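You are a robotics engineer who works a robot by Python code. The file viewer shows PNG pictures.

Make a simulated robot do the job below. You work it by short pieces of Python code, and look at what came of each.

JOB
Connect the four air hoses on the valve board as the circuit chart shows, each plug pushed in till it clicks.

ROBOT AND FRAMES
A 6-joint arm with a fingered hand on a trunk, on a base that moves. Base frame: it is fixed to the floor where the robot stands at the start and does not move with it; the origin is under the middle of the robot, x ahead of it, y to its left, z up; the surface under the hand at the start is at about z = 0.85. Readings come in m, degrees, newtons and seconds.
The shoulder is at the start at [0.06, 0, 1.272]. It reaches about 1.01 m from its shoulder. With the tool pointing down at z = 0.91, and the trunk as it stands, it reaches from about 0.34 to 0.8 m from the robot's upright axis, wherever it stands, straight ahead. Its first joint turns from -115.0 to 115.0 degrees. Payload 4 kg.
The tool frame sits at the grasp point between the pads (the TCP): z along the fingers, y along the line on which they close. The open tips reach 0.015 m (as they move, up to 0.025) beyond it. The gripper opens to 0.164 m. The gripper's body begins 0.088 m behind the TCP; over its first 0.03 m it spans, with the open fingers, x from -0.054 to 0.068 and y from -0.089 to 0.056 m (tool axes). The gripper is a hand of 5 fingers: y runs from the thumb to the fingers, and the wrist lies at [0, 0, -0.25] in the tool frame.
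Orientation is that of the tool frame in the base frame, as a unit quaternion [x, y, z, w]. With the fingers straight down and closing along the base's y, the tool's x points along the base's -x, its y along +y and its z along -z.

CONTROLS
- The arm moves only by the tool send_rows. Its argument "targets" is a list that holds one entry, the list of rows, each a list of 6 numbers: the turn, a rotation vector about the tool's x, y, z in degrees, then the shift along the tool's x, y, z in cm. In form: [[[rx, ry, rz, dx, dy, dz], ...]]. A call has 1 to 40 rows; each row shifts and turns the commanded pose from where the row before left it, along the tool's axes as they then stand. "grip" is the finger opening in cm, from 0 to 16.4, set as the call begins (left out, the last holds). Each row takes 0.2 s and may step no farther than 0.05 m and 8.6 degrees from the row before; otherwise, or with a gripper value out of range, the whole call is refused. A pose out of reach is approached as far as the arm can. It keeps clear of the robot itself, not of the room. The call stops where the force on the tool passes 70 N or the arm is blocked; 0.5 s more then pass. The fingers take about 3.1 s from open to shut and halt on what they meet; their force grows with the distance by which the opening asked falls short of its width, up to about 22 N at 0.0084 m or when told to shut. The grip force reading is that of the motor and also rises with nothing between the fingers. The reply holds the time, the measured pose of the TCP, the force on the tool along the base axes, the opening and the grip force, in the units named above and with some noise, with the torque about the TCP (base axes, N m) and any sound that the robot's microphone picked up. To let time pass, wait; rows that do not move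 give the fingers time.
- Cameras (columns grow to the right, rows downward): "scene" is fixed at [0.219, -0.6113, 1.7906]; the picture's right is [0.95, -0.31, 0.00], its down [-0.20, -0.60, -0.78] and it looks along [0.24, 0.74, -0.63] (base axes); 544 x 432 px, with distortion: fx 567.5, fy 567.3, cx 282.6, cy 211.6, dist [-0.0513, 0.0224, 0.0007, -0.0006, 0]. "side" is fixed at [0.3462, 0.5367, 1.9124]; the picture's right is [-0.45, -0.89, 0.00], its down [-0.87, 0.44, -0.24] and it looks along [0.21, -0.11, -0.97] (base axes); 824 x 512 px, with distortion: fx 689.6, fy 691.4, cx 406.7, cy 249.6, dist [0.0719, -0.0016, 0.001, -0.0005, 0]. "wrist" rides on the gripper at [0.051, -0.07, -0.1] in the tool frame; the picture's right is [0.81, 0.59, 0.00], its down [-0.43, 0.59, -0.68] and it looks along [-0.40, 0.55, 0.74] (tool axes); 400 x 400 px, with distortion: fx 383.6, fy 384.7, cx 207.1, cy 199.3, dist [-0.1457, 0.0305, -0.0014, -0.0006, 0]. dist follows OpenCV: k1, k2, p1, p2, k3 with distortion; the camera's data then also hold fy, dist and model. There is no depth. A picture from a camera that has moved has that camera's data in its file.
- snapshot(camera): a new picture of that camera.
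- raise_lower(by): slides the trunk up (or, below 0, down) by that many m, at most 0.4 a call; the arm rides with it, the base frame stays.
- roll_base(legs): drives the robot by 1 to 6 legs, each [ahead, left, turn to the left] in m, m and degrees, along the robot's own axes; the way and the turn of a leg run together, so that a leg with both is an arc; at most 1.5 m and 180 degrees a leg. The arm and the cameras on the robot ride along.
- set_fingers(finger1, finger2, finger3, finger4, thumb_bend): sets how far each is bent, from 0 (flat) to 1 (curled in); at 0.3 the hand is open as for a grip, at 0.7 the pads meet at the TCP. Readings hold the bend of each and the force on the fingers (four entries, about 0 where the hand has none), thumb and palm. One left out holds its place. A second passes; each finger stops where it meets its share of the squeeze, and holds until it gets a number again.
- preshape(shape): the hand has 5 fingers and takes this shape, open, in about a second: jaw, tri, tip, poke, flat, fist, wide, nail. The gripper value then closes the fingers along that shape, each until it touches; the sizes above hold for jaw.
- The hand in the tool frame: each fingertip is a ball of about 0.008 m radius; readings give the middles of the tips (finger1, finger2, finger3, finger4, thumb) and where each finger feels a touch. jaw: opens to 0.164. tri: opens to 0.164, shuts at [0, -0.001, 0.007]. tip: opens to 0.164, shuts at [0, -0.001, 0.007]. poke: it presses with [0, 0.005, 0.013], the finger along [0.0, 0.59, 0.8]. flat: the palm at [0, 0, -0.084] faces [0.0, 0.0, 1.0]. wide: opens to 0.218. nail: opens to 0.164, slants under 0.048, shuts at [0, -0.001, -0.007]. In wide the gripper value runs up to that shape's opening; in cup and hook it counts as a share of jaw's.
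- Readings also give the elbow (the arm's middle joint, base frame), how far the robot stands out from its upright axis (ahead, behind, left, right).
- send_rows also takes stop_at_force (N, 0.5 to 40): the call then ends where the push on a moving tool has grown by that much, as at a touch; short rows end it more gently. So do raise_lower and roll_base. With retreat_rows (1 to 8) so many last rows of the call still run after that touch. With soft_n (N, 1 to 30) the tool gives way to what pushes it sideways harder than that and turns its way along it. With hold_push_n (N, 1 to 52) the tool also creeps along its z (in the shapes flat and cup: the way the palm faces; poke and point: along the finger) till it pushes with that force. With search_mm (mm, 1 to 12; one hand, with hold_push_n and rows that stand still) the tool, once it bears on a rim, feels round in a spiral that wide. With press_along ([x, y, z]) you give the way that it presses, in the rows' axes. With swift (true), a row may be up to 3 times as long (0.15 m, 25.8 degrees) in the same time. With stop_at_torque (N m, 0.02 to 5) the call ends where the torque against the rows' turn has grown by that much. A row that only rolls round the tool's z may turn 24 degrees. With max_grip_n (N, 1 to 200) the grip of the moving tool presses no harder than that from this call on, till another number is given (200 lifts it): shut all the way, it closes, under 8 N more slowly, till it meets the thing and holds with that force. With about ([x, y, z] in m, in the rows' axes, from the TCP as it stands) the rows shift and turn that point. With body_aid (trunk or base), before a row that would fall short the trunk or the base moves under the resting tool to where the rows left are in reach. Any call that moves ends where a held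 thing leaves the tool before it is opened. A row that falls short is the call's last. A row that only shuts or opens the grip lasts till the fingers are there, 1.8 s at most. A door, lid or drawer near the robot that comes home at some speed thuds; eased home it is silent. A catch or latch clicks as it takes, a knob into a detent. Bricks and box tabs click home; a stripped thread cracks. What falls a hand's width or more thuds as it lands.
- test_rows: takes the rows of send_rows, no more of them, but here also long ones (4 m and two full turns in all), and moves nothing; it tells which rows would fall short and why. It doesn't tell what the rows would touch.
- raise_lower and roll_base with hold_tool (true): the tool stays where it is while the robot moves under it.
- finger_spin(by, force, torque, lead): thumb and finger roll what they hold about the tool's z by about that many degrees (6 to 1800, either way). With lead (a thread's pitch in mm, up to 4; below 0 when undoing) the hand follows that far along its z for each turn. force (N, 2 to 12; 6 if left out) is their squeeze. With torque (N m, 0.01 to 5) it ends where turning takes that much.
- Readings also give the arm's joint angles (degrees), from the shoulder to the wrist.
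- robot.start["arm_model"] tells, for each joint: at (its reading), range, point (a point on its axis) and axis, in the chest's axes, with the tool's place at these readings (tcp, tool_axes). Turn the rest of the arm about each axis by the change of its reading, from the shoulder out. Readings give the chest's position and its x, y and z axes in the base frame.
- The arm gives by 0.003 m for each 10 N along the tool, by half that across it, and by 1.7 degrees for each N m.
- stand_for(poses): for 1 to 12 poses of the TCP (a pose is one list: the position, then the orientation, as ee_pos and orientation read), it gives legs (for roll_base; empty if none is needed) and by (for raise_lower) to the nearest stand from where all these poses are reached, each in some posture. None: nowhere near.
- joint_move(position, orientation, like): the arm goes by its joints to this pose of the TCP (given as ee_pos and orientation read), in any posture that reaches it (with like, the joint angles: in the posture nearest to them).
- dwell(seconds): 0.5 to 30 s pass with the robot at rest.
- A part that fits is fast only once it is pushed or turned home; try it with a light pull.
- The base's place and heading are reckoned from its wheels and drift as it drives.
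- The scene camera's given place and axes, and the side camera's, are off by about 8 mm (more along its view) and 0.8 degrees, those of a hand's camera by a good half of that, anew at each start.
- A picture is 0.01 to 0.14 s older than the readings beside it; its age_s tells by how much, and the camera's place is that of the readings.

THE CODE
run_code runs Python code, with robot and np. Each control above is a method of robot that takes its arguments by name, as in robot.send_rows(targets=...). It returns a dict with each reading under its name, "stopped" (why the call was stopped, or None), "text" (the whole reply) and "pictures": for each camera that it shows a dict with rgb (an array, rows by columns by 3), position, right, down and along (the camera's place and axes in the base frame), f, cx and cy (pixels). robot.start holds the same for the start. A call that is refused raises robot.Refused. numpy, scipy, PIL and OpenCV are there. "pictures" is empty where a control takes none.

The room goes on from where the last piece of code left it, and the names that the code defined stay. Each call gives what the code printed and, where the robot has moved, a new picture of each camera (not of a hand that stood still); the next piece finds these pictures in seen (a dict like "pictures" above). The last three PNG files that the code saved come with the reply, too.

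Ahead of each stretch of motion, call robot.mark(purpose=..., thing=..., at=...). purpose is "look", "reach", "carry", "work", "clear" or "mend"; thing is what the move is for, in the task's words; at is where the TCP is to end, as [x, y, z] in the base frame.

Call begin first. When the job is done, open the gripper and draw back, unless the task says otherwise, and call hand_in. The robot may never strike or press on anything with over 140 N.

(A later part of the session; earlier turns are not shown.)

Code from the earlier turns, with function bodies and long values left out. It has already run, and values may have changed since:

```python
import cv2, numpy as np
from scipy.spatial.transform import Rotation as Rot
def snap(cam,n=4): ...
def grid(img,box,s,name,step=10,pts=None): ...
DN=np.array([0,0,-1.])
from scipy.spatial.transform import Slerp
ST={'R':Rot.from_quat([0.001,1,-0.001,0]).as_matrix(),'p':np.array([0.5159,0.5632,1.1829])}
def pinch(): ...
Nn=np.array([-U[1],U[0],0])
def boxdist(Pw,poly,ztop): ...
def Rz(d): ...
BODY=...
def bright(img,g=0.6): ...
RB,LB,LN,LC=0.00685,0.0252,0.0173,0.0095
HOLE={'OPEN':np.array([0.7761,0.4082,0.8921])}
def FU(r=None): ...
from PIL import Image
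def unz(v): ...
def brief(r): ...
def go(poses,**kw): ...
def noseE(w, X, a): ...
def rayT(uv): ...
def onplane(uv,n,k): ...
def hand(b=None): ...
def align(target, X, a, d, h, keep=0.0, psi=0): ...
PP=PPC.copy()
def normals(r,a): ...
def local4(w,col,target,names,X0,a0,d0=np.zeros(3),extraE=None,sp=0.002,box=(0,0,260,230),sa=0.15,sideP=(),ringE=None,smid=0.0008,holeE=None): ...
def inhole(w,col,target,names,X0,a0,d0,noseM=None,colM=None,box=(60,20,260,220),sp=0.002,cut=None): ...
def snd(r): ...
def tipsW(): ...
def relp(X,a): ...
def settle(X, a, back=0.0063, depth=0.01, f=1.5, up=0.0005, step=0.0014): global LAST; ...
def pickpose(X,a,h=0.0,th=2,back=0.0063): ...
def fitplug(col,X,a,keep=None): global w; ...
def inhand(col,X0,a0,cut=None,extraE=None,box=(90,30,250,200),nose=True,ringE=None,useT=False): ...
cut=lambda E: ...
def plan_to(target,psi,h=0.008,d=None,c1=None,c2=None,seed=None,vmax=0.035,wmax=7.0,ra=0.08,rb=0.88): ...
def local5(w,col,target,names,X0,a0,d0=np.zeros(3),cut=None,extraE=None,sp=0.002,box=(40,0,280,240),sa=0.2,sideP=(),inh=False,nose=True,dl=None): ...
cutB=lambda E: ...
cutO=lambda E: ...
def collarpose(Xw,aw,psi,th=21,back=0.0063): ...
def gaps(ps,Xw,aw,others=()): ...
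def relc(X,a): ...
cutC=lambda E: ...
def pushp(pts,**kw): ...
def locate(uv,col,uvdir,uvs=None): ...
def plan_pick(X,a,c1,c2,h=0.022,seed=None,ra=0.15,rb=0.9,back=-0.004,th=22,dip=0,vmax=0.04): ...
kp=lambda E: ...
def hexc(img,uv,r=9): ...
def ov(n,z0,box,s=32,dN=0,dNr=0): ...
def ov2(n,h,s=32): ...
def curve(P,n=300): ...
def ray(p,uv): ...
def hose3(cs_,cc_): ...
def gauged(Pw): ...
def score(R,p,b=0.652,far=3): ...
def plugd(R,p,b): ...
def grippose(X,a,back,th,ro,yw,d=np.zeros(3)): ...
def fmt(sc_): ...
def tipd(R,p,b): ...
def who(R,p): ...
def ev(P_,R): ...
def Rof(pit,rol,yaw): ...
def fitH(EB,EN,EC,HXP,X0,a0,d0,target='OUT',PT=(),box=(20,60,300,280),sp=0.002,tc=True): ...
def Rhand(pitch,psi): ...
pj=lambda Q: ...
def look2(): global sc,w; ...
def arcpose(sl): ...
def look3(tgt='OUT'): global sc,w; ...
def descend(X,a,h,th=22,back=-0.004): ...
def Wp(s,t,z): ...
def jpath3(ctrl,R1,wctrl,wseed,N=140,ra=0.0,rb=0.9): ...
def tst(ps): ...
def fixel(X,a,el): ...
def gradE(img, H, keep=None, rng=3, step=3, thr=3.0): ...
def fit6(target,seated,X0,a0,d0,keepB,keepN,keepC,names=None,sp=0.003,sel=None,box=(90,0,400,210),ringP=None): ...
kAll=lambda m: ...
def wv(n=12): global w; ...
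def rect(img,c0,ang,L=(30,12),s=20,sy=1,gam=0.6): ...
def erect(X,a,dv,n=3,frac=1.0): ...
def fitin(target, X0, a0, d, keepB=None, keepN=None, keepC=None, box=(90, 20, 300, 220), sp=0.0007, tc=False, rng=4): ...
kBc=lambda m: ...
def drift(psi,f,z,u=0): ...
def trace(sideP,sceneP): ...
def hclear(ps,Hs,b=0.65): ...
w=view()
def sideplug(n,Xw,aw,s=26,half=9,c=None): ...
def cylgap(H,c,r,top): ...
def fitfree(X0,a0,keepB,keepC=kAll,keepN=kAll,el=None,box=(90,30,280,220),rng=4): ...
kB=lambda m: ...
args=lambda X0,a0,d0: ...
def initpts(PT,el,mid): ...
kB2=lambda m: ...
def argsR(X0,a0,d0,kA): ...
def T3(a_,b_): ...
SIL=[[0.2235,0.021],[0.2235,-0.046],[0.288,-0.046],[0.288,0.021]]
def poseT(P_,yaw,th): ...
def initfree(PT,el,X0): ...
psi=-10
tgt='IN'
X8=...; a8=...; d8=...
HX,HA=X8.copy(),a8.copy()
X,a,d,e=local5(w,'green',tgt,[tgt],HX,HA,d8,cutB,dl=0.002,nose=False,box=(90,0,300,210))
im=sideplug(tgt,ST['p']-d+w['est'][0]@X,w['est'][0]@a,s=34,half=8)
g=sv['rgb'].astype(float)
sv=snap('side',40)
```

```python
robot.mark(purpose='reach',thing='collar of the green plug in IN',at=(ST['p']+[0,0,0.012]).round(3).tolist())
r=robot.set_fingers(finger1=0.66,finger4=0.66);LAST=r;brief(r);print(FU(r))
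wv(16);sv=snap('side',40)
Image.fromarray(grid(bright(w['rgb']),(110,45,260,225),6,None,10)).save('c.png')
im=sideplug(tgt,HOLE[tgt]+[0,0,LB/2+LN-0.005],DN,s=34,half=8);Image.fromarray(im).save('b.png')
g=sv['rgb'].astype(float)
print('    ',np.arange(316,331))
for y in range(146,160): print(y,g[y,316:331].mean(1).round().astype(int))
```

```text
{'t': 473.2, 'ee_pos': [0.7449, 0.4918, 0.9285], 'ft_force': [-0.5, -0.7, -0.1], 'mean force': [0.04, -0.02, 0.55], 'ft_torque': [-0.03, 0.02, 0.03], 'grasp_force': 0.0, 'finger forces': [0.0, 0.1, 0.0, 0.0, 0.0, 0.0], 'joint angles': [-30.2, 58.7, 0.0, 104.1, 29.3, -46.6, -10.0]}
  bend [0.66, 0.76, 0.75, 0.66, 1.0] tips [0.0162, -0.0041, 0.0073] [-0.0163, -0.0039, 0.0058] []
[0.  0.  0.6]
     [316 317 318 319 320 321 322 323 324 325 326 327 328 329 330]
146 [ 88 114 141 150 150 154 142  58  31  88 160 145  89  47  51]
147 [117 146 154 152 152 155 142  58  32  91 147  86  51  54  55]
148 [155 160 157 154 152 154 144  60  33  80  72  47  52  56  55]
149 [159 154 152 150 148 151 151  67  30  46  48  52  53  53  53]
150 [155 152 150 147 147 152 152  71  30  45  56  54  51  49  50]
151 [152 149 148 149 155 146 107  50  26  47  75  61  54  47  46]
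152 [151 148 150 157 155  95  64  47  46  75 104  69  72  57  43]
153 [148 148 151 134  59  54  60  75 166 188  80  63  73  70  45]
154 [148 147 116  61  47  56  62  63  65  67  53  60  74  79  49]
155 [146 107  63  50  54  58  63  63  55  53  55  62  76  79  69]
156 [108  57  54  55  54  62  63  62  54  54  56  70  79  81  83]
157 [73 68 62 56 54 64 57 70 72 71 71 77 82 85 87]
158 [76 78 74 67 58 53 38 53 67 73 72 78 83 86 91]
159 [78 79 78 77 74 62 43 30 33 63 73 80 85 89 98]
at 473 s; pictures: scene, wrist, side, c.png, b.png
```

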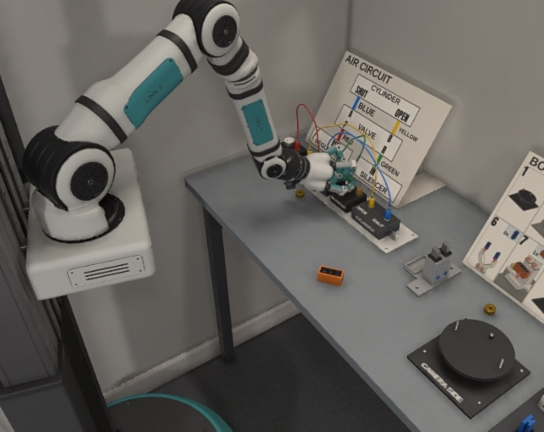

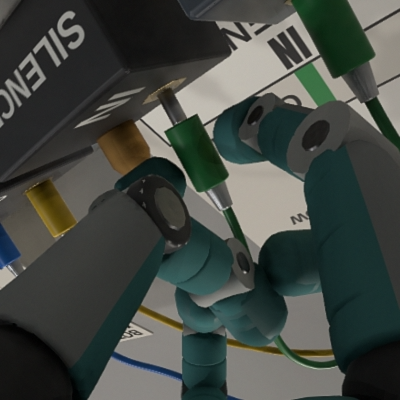

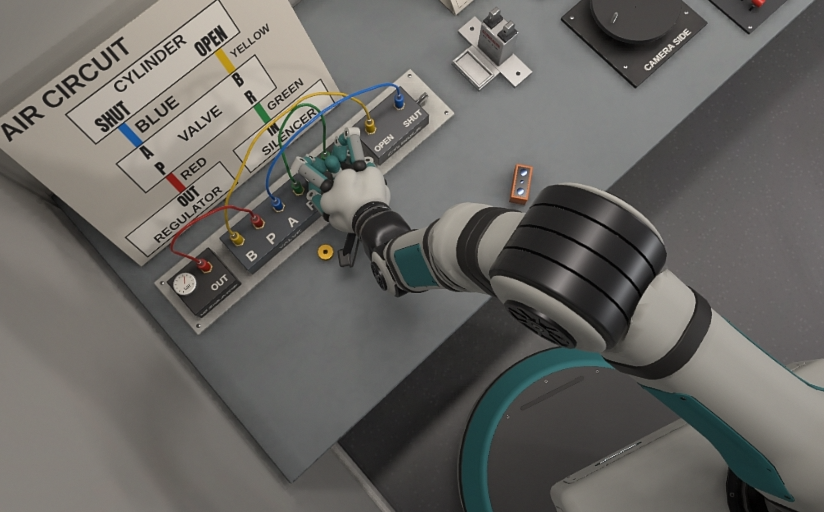

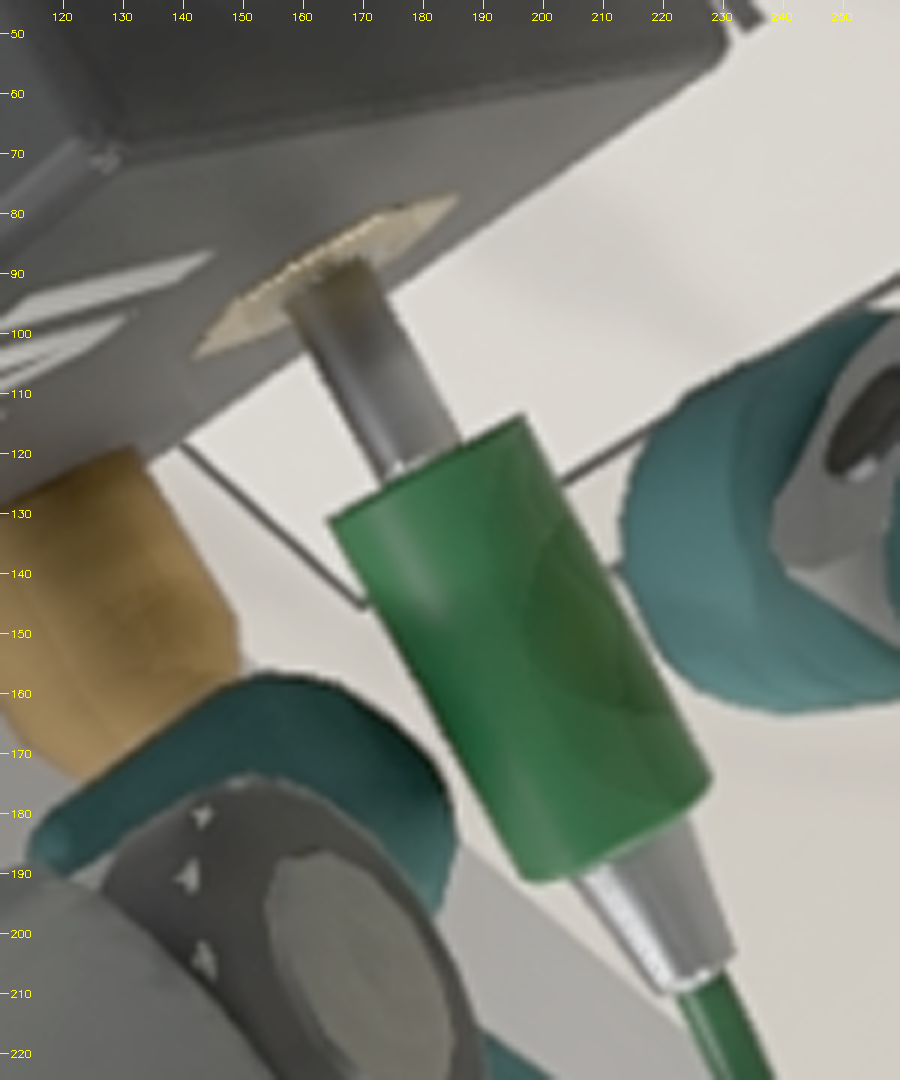

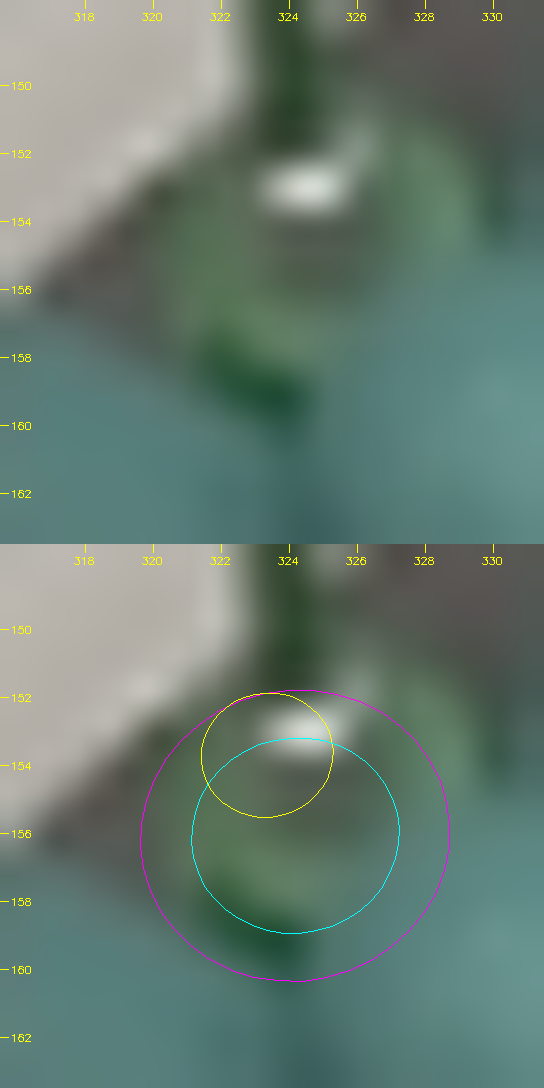

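```python
X0,a0=initfree([(LB/2,(181,122)),(-LB/2,(212.5,181.5)),(-LB/2-LC,(226,206))],27,HX)
sP=[(-LB/2,(325.0,154.5),.25),(-LB/2-LC,(324.5,152.1),.3)]
out=fitin2(tgt,X0,a0,d8,kAll,kAll,kAll,box=(110,45,280,225),rng=3,sideP=sP)
print(out)
```

```text
27 [-0.3 -0.3  1.   1.3 -0.7 -1. ]
X [-0.0003 -0.0048  0.0104] az/el [-86.3  26.4] sd el 0.7 d [ 1.6 -1.7  3.8] bias 0.62 res 0.46 depth 4.6 nose dir U,N [-2.9 -1.2]
PPC behind ledge -7.5, axis outside 5.7, side(x) -0.4
(array([-0.0003, -0.0048,  0.0104]), array([ 0.0576, -0.8942,  0.4439]), array([-0.0012, -0.002 ,  0.0038]))
at 473 s; pictures: a.png
```

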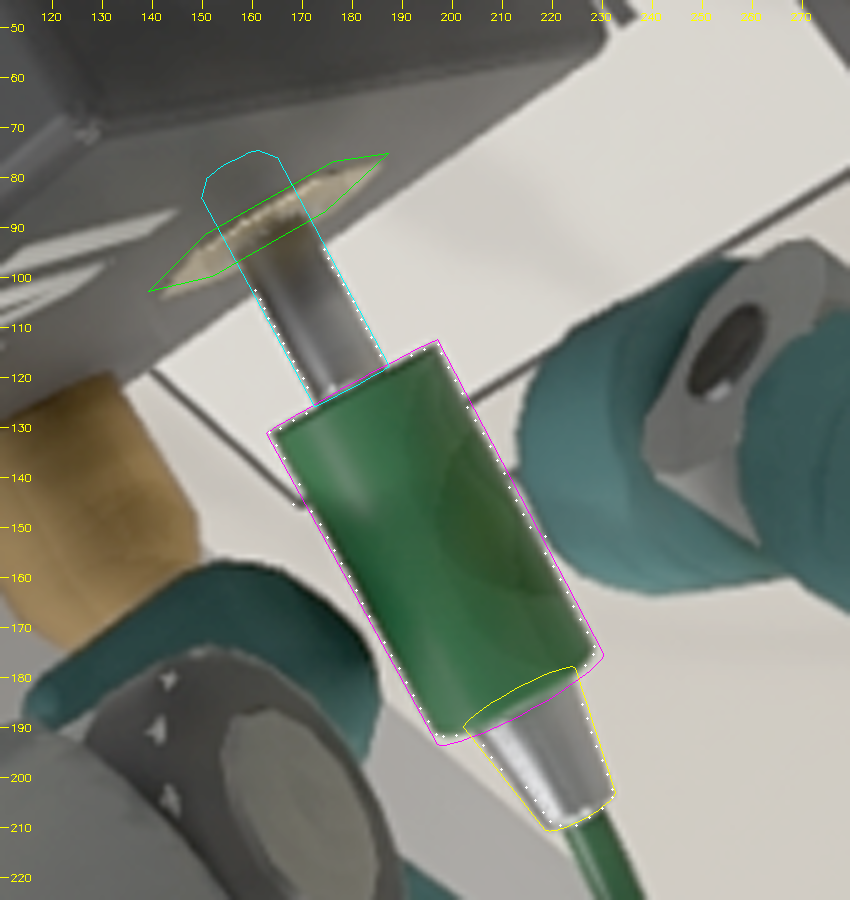

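```python
X,a,d=out
Xw=ST['p']+w['est'][0]@X;aw=w['est'][0]@a
P1,R1=collarpose(Xw,aw,psi,th=24,back=0.007)
fw=Rz(psi)@Nn;P1=P1-fw*0.0012
P0=pinch();print(unz(P1-P0))
ps=[]
for k,kf in((0.25,0.05),(0.55,0.3),(0.85,0.7),(1,1)):
    R=Slerp([0,1],Rot.from_matrix(np.array([ST['R'],R1])))(k).as_matrix();D=P1-P0
    P_=P0+np.array([0,0,D[2]])*k+np.array([D[0],D[1],0])*kf
    ps.append((R,P_-R@PP))
gaps([(ST['R'],ST['p'])]+ps,Xw,aw,('R',))
r=go(ps+[ps[-1]]*2,max_grip_n=12);print(FU(r))
wv(16);sv=snap('side',40)
Xn=w['est'][0].T@(Xw-ST['p']);an=w['est'][0].T@aw;relc(Xn,an)
im=sideplug(tgt,Xw-d,aw,s=34,half=8);Image.fromarray(im).save('b.png')
out2=fitin2(tgt,Xn,an,d,lambda m:m[1]<135 ,lambda m:True,lambda m:False,box=(90,10,280,225),rng=3)
```

```text
[ 2.1  4.6 14.2]
[np.float64(2.9), np.float64(2.4), ('R', 13.1)]
[np.float64(3.0), np.float64(2.3), ('R', 13.5)]
[np.float64(2.8), np.float64(2.2), ('R', 14.4)]
[np.float64(2.5), np.float64(2.9), ('R', 15.8)]
[np.float64(2.9), np.float64(4.1), ('R', 16.8)]
{'t': 474.6, 'ee_pos': [0.7478, 0.4904, 0.9422], 'ft_force': [0.5, 0.2, -0.3], 'mean force': [-0.07, 0.11, 0.09], 'ft_torque': [0.01, 0.0, 0.02], 'grasp_force': 0.0, 'finger forces': [0.0, 0.0, 0.1, 0.1, 0.1, 0.1], 'joint angles': [-30.1, 58.7, 0.0, 104.9, 27.9, -51.0, -8.6]}
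  bend [0.66, 0.76, 0.75, 0.66, 1.0] tips [0.0163, -0.0047, 0.0071] [-0.0152, -0.0033, 0.0063] []
read-cmd mm [-0.5  1.1 -2.2] deg [-0.42  0.08  0.25]
[-0.1 -0.   0.1]
PPC behind ledge 7.0, axis outside 1.2, side(x) 0.0
X [ 0.0025 -0.0195  0.0099] az/el [-87.3  25.5] sd el 3.7 d [ 0.9 -1.4  3.8] bias 0.59 res 0.39 depth 3.2 nose dir U,N [-2.   1.8]
PPC behind ledge 5.6, axis outside -1.0, side(x) 1.7
at 475 s; pictures: scene, wrist, side, b.png, a.png
```

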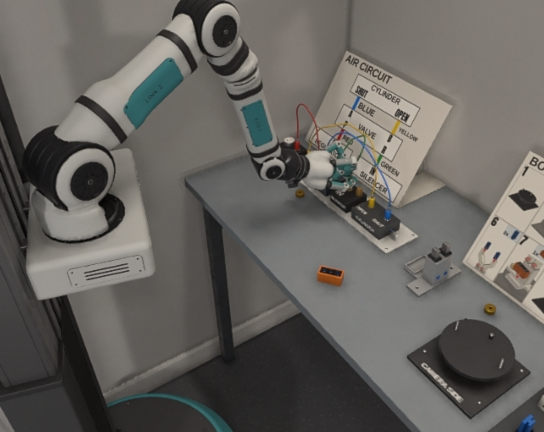

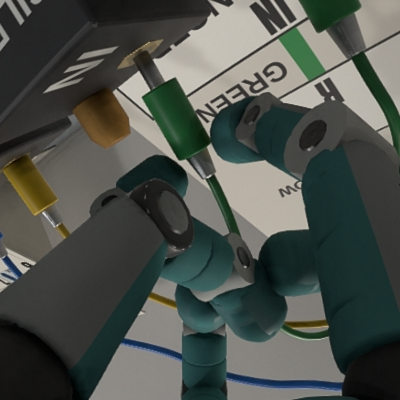

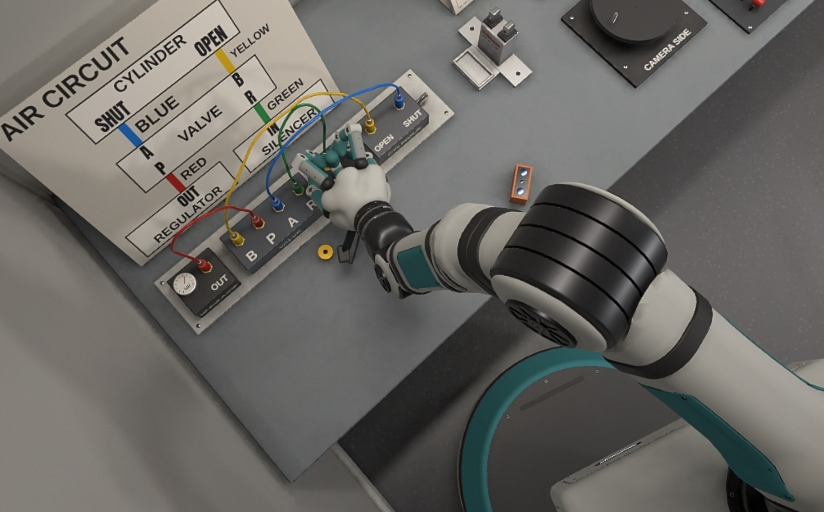

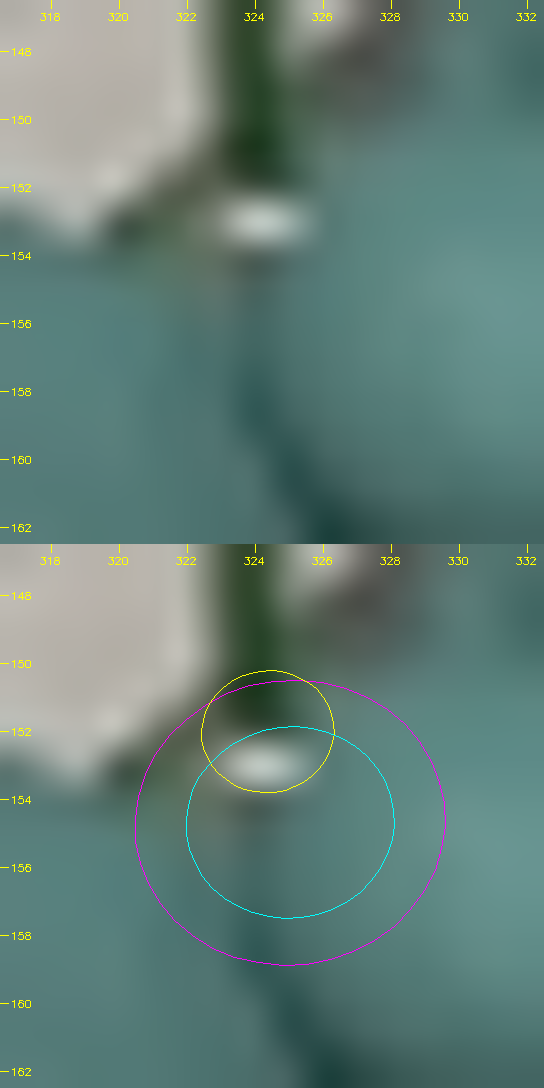

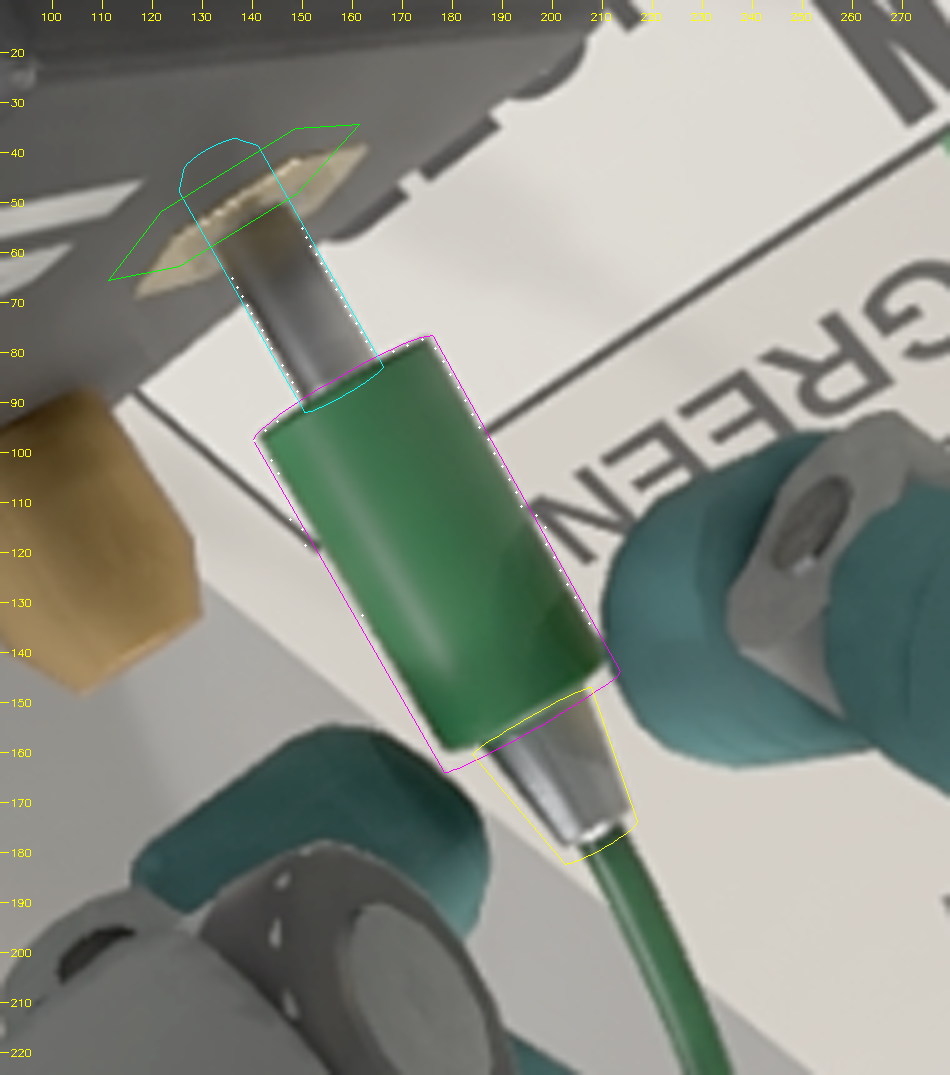

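```python
out2=fitin2(tgt,Xn,an,d,kAll,kAll,kAll,box=(90,10,280,225),rng=4,sideP=[(-LB/2,(324.8,154.6),.4),(-LB/2-LC,(324.2,152.1),.3)])
out3=fitin2(tgt,Xn,an,d,kAll,kAll,kAll,box=(90,10,280,225),rng=4,sp=0.003)
```

```text
X [ 0.002  -0.0192  0.0116] az/el [-86.7  22.8] sd el 0.7 d [ 1.1 -1.1  3.9] bias 0.67 res 0.44 depth 3.7 nose dir U,N [-3.1 -0.7]
PPC behind ledge 6.0, axis outside 1.5, side(x) 1.1
X [ 0.0018 -0.0189  0.0121] az/el [-87.   23.6] sd el 1.5 d [ 1.5 -0.1  3.8] bias 0.59 res 0.42 depth 3.6 nose dir U,N [-2.6  0.1]
PPC behind ledge 6.0, axis outside 1.8, side(x) 1.0
at 475 s; pictures: a.png
```

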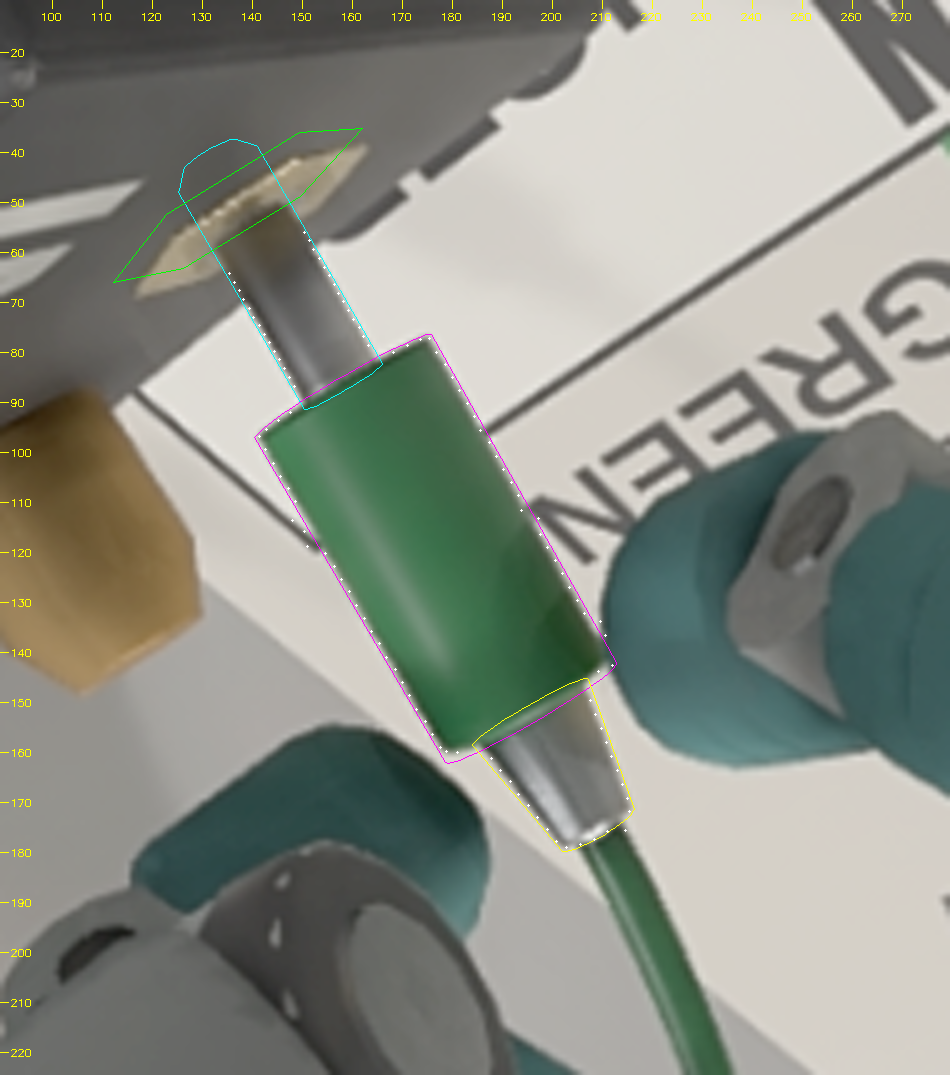

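```python
X,a,d=out2;HX,HA=X.copy(),a.copy()
q=drift(psi,0.7,0.5,u=-0.8);print(q)
r=pushp([q])
r=robot.set_fingers(finger1=0.8,finger4=0.8);LAST=r;brief(r);print(FU(r));normals(r,HA)
wv(16)
Image.fromarray(grid(bright(w['rgb']),(100,25,260,205),6,None,10)).save('c.png')
```

```text
(np.float64(-0.6662924780429152), np.float64(0.8282839692420898), 0.5)
{'t': 475.3, 'ee_pos': [0.7475, 0.4915, 0.9423], 'ft_force': [-0.5, -0.6, 0.1], 'mean force': [0.42, 0.23, -0.04], 'ft_torque': [0.05, -0.01, 0.01], 'grasp_force': 0.0, 'finger forces': [0.0, 0.0, 0.1, 0.0, 0.0, 0.1], 'joint angles': [-30.1, 58.6, 0.0, 104.7, 28.0, -50.8, -8.8]}
  bend [0.66, 0.76, 0.75, 0.66, 1.0] tips [0.0163, -0.0047, 0.0071] [-0.0152, -0.0033, 0.0063] []
read-cmd mm [-1.4  1.3 -2.6] deg [-0.42  0.08  0.25]
F (U,N,z) [-0.1  0.5 -0. ] []
{'t': 476.2, 'ee_pos': [0.7474, 0.4914, 0.942], 'ft_force': [-0.2, -0.1, 0.4], 'mean force': [0.03, 0.18, 0.26], 'ft_torque': [0.01, 0.01, 0.0], 'grasp_force': 3.0, 'finger forces': [3.0, 0.1, 0.1, 3.0, 0.1, 0.1], 'joint angles': [-30.1, 58.6, 0.0, 104.7, 28.0, -50.8, -8.8]}
  bend [0.71, 0.76, 0.75, 0.71, 1.0] tips [0.0097, -0.0032, 0.0028] [-0.009, -0.0032, 0.0028] [('touch', [[0.0032, -0.0027, 0.0043], None, None, [-0.0027, -0.0017, 0.0048], None])]
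[-0.2  0.1  0.3]
  f1 force 3.0 touch-tip (a,b,c) mm [-0.2  1.7  6.5]
  f4 force 3.0 touch-tip (a,b,c) mm [-0.3  2.3 -6.4]
at 476 s; pictures: scene, wrist, side, c.png
```

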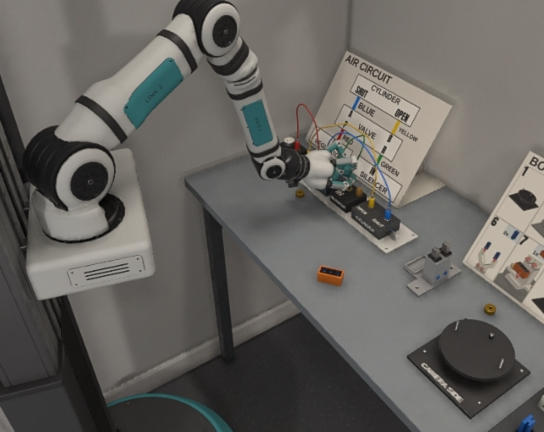

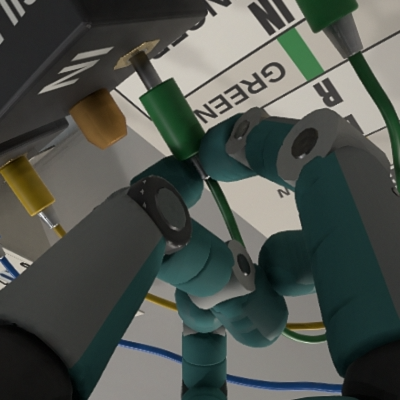

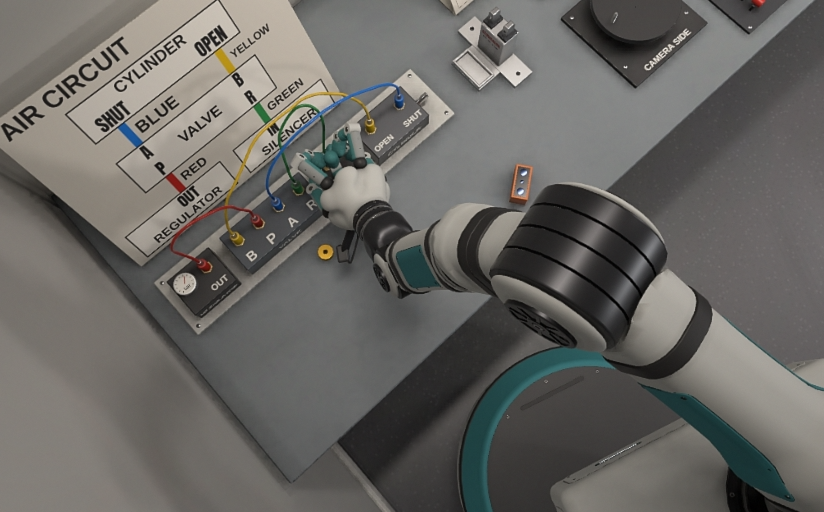

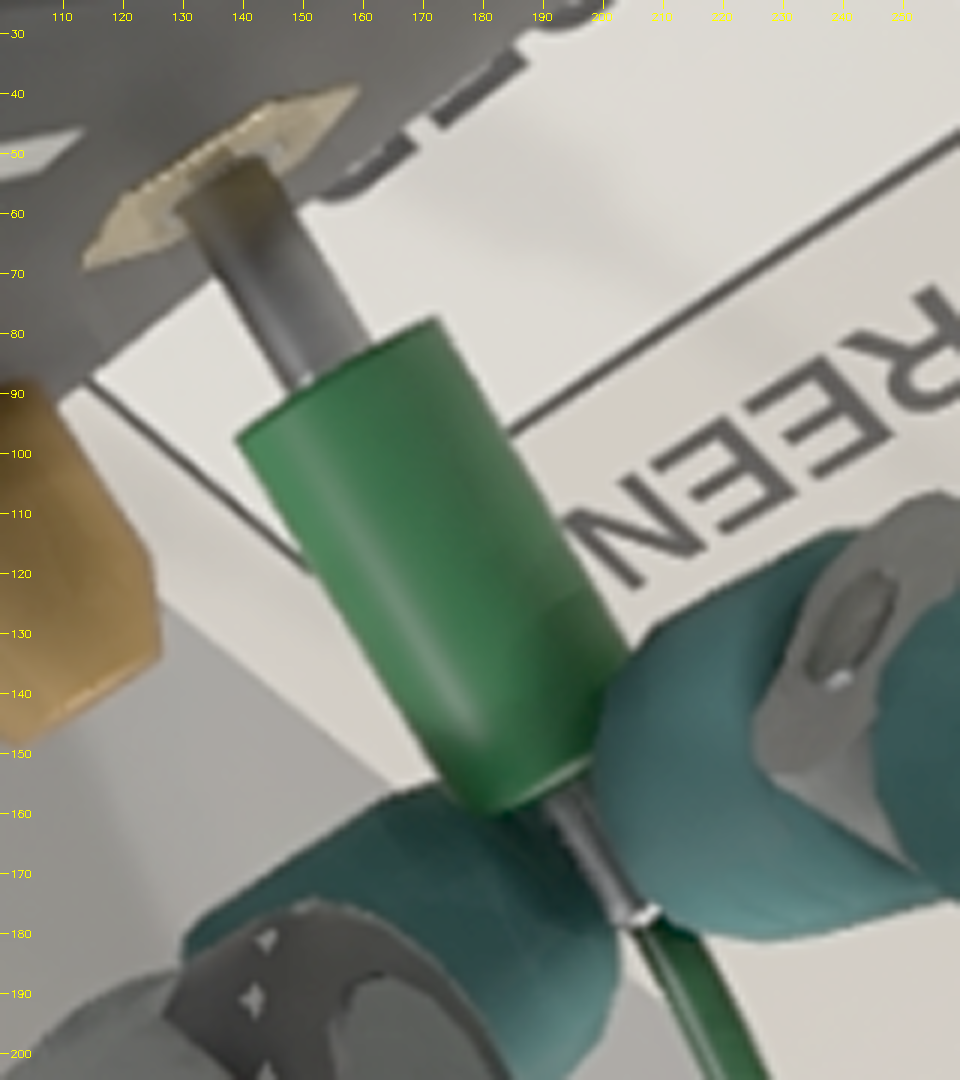

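```python
sv=snap('side',40)
kb=lambda m: not(m[0]>196 and m[1]>128) and m[1]<152
o=fitin2(tgt,HX+np.array([-0.0005,0,-0.0005]),HA,d,kb,kAll,lambda m:False,box=(90,10,280,225),rng=4,sp=0.002)
Xw=ST['p']+w['est'][0]@o[0];aw=w['est'][0]@o[1]
im=sideplug(tgt,HOLE[tgt]+[0,0,LB/2+LN-0.0046],DN,s=34,half=8);Image.fromarray(im).save('b.png')
```

```text
X [ 0.0015 -0.0196  0.0112] az/el [-87.7  23. ] sd el 2.4 d [ 1.1 -0.7  3.9] bias 0.54 res 0.32 depth 3.4 nose dir U,N [-2.2 -0.7]
PPC behind ledge 6.2, axis outside 0.9, side(x) 0.8
at 476 s; pictures: a.png, b.png
```

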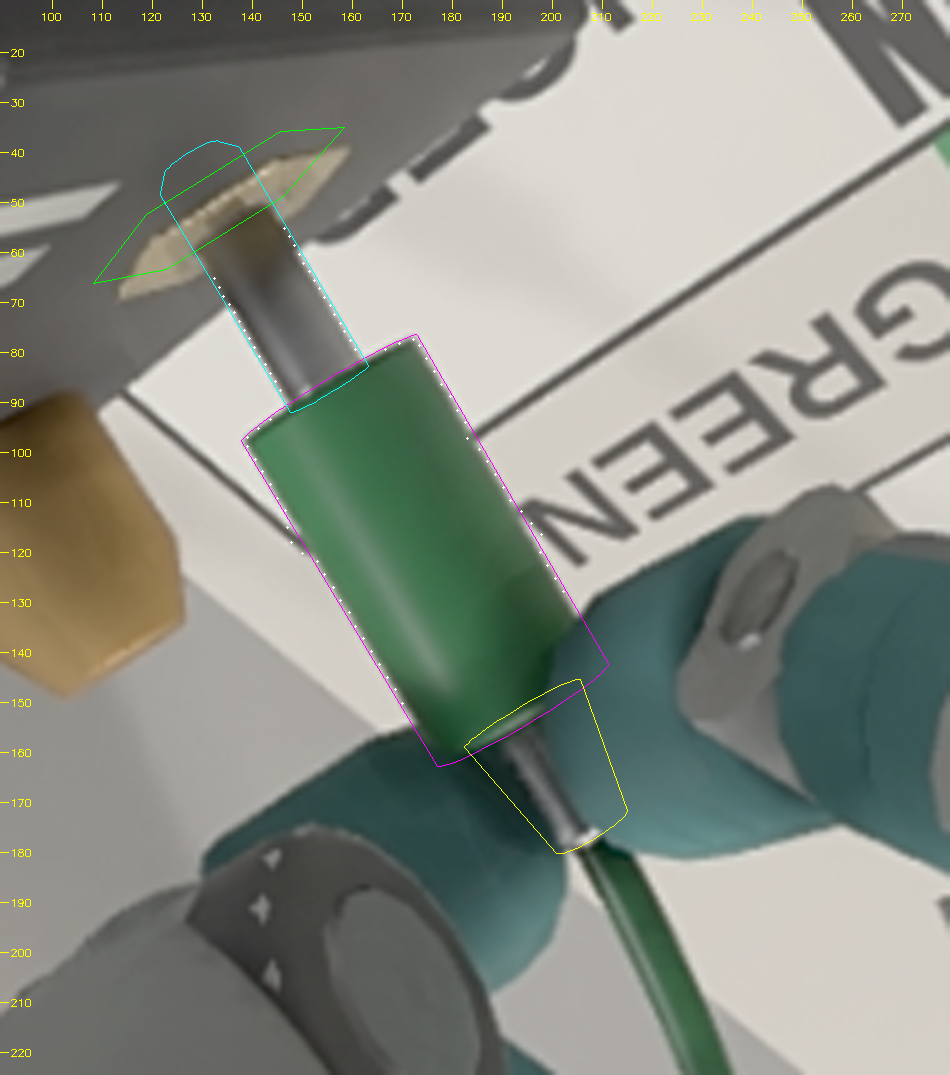

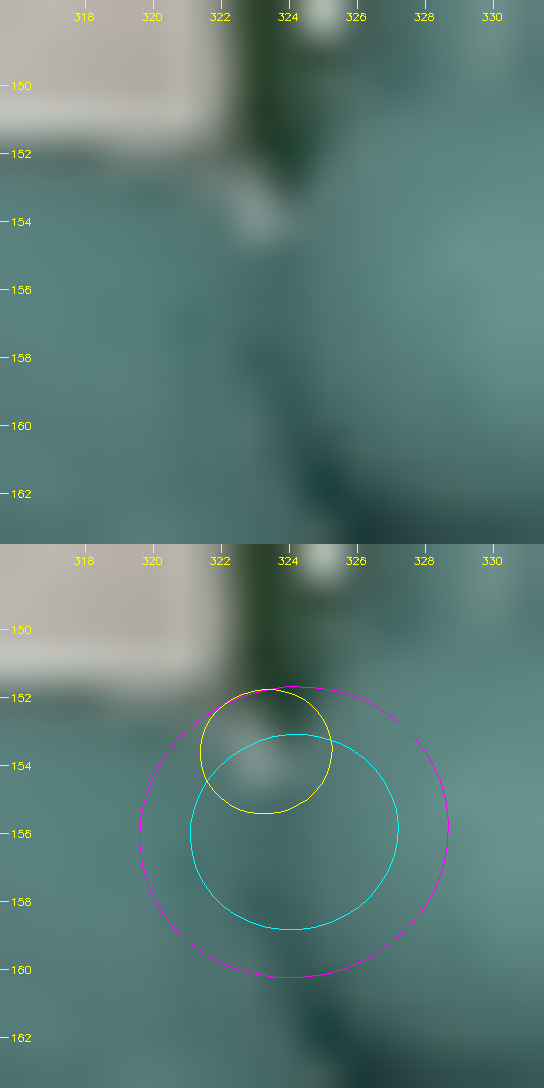

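```python
robot.mark(purpose='work',thing='press green plug home in silencer IN',at=(ST['p']+[0,0,-0.028]).round(3).tolist())
r=pushp([(-0.8,-0.2,-1.5),(-1.3,-0.5,-3.5),(-1.4,-0.8,-5.5),(-1.45,-1.1,-7.8)],stop_at_force=10)
wv(12);sv=snap('side',24)
Image.fromarray(grid(bright(w['rgb']),(100,45,260,225),6,None,10)).save('c.png')
```

```text
{'t': 477.6, 'ee_pos': [0.7472, 0.4927, 0.9345], 'ft_force': [0.6, -0.7, 2.9], 'mean force': [0.07, -0.17, 3.02], 'ft_torque': [-0.02, -0.01, 0.0], 'grasp_force': 3.5, 'finger forces': [3.8, 0.0, 0.0, 3.7, 0.0, 0.0], 'joint angles': [-30.3, 59.8, 0.0, 104.0, 28.1, -51.3, -8.6]}
  bend [0.71, 0.76, 0.75, 0.71, 1.0] tips [0.0097, 0.0, 0.0025] [-0.0091, -0.0009, 0.0024] [('touch', [[0.0041, -0.0009, 0.0051], None, None, [-0.0037, 0.0001, 0.0036], None])]
read-cmd mm [-0.2  1.4 -2.6] deg [-0.42  0.08  0.25]
F (U,N,z) [0.2 0.  3. ] []
  f1 force 3.8 touch-tip (a,b,c) mm [1.5 2.2 5.6]
  f4 force 3.7 touch-tip (a,b,c) mm [-0.2  1.4 -5.4]
at 478 s; pictures: scene, wrist, side, c.png
```

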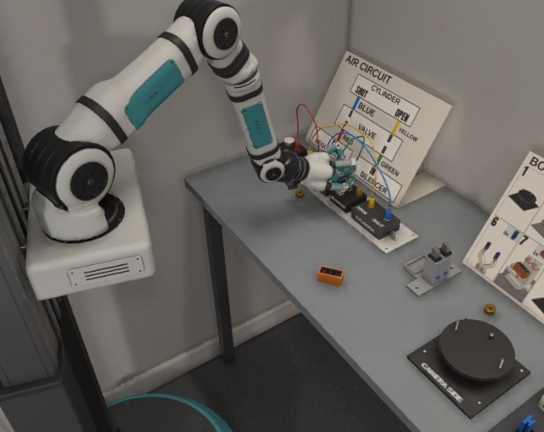

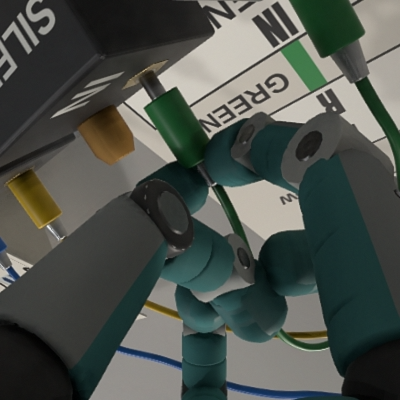

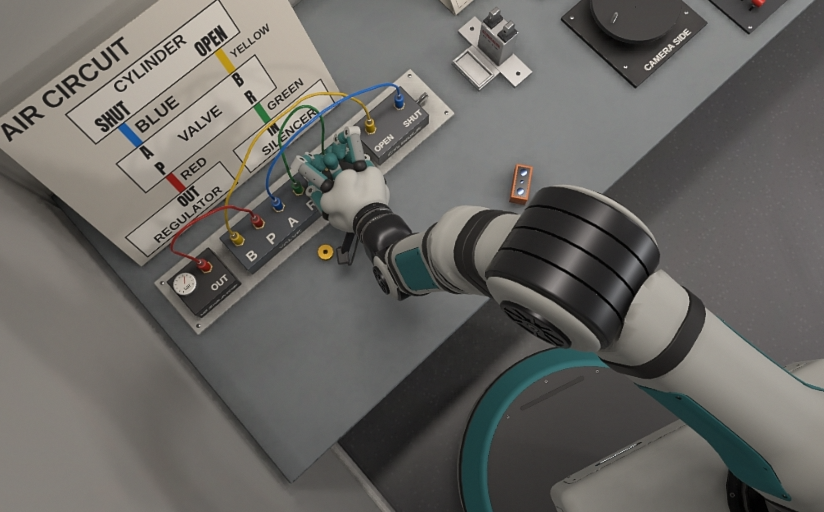

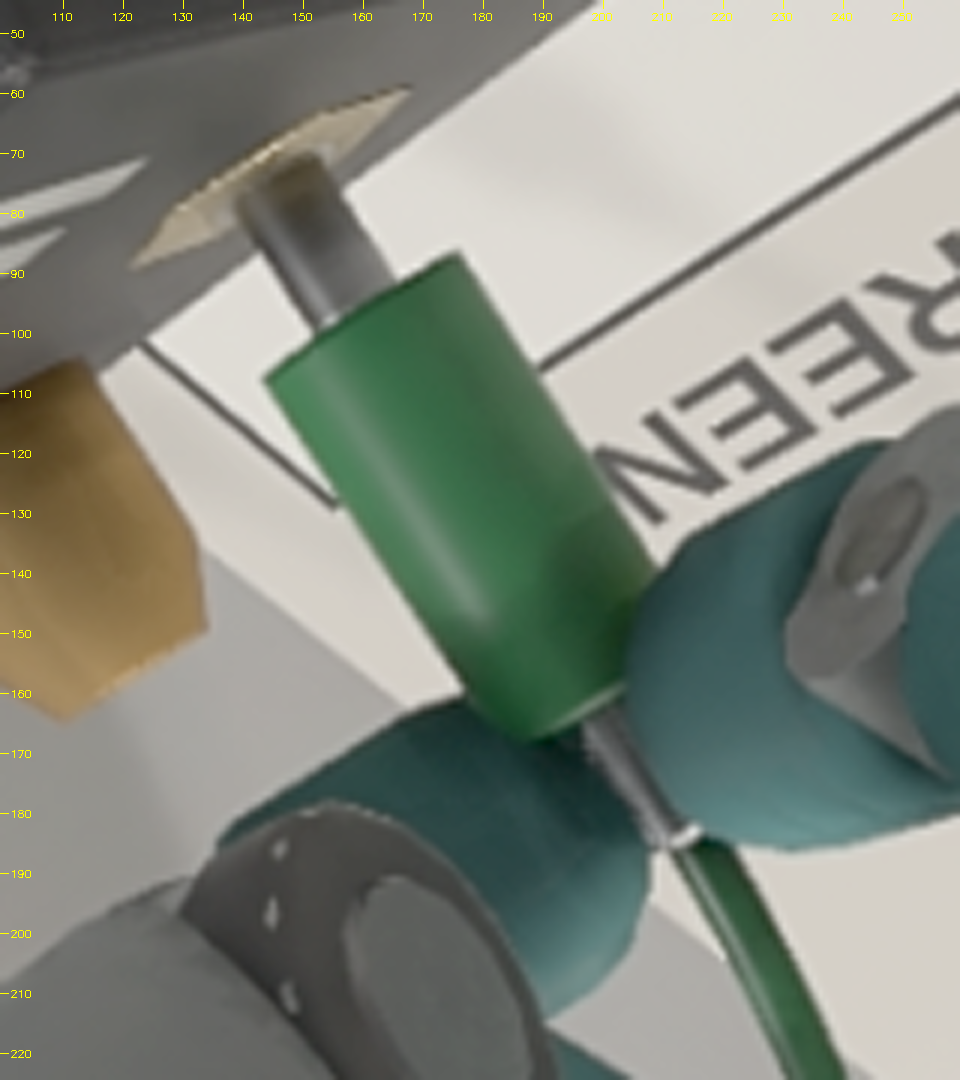

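```python
r=pushp([drift(psi,-0.55*k,-3.3*k) for k in (1,2,3)],stop_at_force=10)
wv(12)
Image.fromarray(grid(bright(w['rgb']),(100,65,260,245),6,None,10)).save('c.png')
```

```text
{'t': 478.9, 'ee_pos': [0.7461, 0.4933, 0.9273], 'ft_force': [0.1, 0.8, 7.9], 'mean force': [-0.24, -0.14, 7.77], 'ft_torque': [0.0, -0.06, 0.01], 'grasp_force': 5.3, 'finger forces': [5.1, 0.1, 0.0, 5.8, 0.0, 0.1], 'joint angles': [-30.4, 61.0, 0.0, 103.4, 27.9, -52.1, -8.1]}
  bend [0.71, 0.76, 0.75, 0.72, 1.0] tips [0.01, 0.0018, 0.0018] [-0.0092, 0.0021, 0.0009] [('touch', [[0.0048, -0.0005, 0.0053], None, None, [-0.0041, 0.0009, 0.0048], None])]
read-cmd mm [0.3 2.2 0.1] deg [-0.3  -0.02  0.22]
F (U,N,z) [ 0.1 -0.3  7.8] []
  f1 force 5.1 touch-tip (a,b,c) mm [3.2 2.5 5.3]
  f4 force 5.8 touch-tip (a,b,c) mm [ 2.9  3.  -5. ]
at 479 s; pictures: scene, wrist, side, c.png
```

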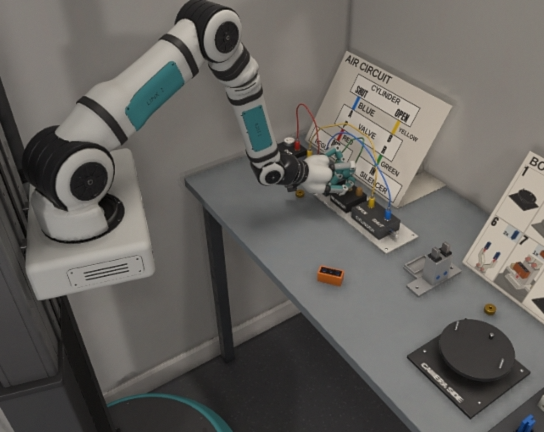

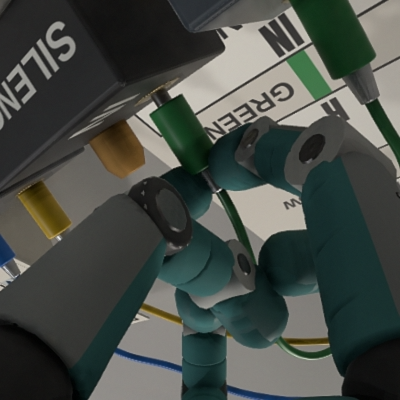

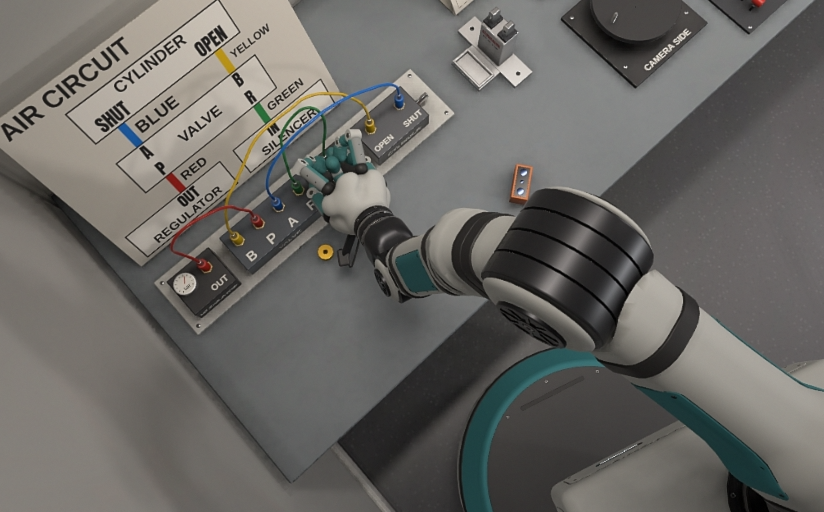

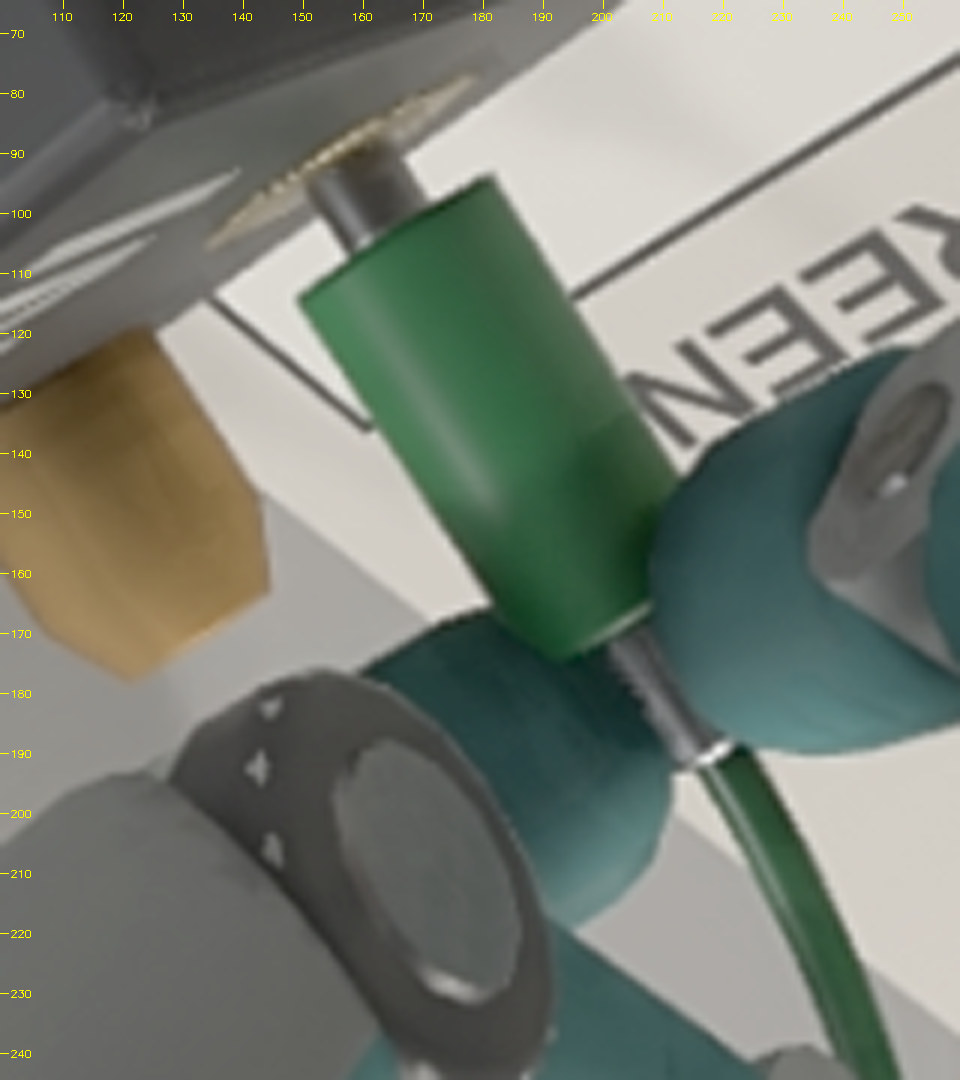

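```python
r=pushp([drift(psi,-0.5*k,-3.1*k) for k in (1,2,3,4)],stop_at_force=12)
wv(12)
Image.fromarray(grid(bright(w['rgb']),(100,75,260,255),6,None,10)).save('c.png')
```

```text
{'t': 480.8, 'ee_pos': [0.746, 0.4925, 0.9169], 'ft_force': [-0.1, -0.9, 11.4], 'mean force': [0.53, -1.29, 14.0], 'ft_torque': [0.03, -0.08, -0.02], 'grasp_force': 7.2, 'finger forces': [6.6, 0.0, 0.0, 7.1, 0.0, 0.1], 'joint angles': [-30.5, 62.8, 0.0, 102.3, 27.7, -53.0, -7.5]}
  bend [0.72, 0.76, 0.75, 0.72, 1.0] tips [0.0101, 0.0063, 0.0009] [-0.0094, 0.0071, 0.0004] [('touch', [[0.0062, 0.0022, 0.0045], None, None, [-0.0049, 0.0051, 0.0063], None]), ('heard', 'snap')]
read-cmd mm [2.2 1.6 2.1] deg [ 0.09 -0.29  0.09]
F (U,N,z) [ 1.4  0.1 14. ] ['heard: snap']
  f1 force 6.6 touch-tip (a,b,c) mm [5.  1.8 4.1]
  f4 force 7.1 touch-tip (a,b,c) mm [ 4.4  4.6 -4.4]
at 481 s; pictures: scene, wrist, side, c.png
```

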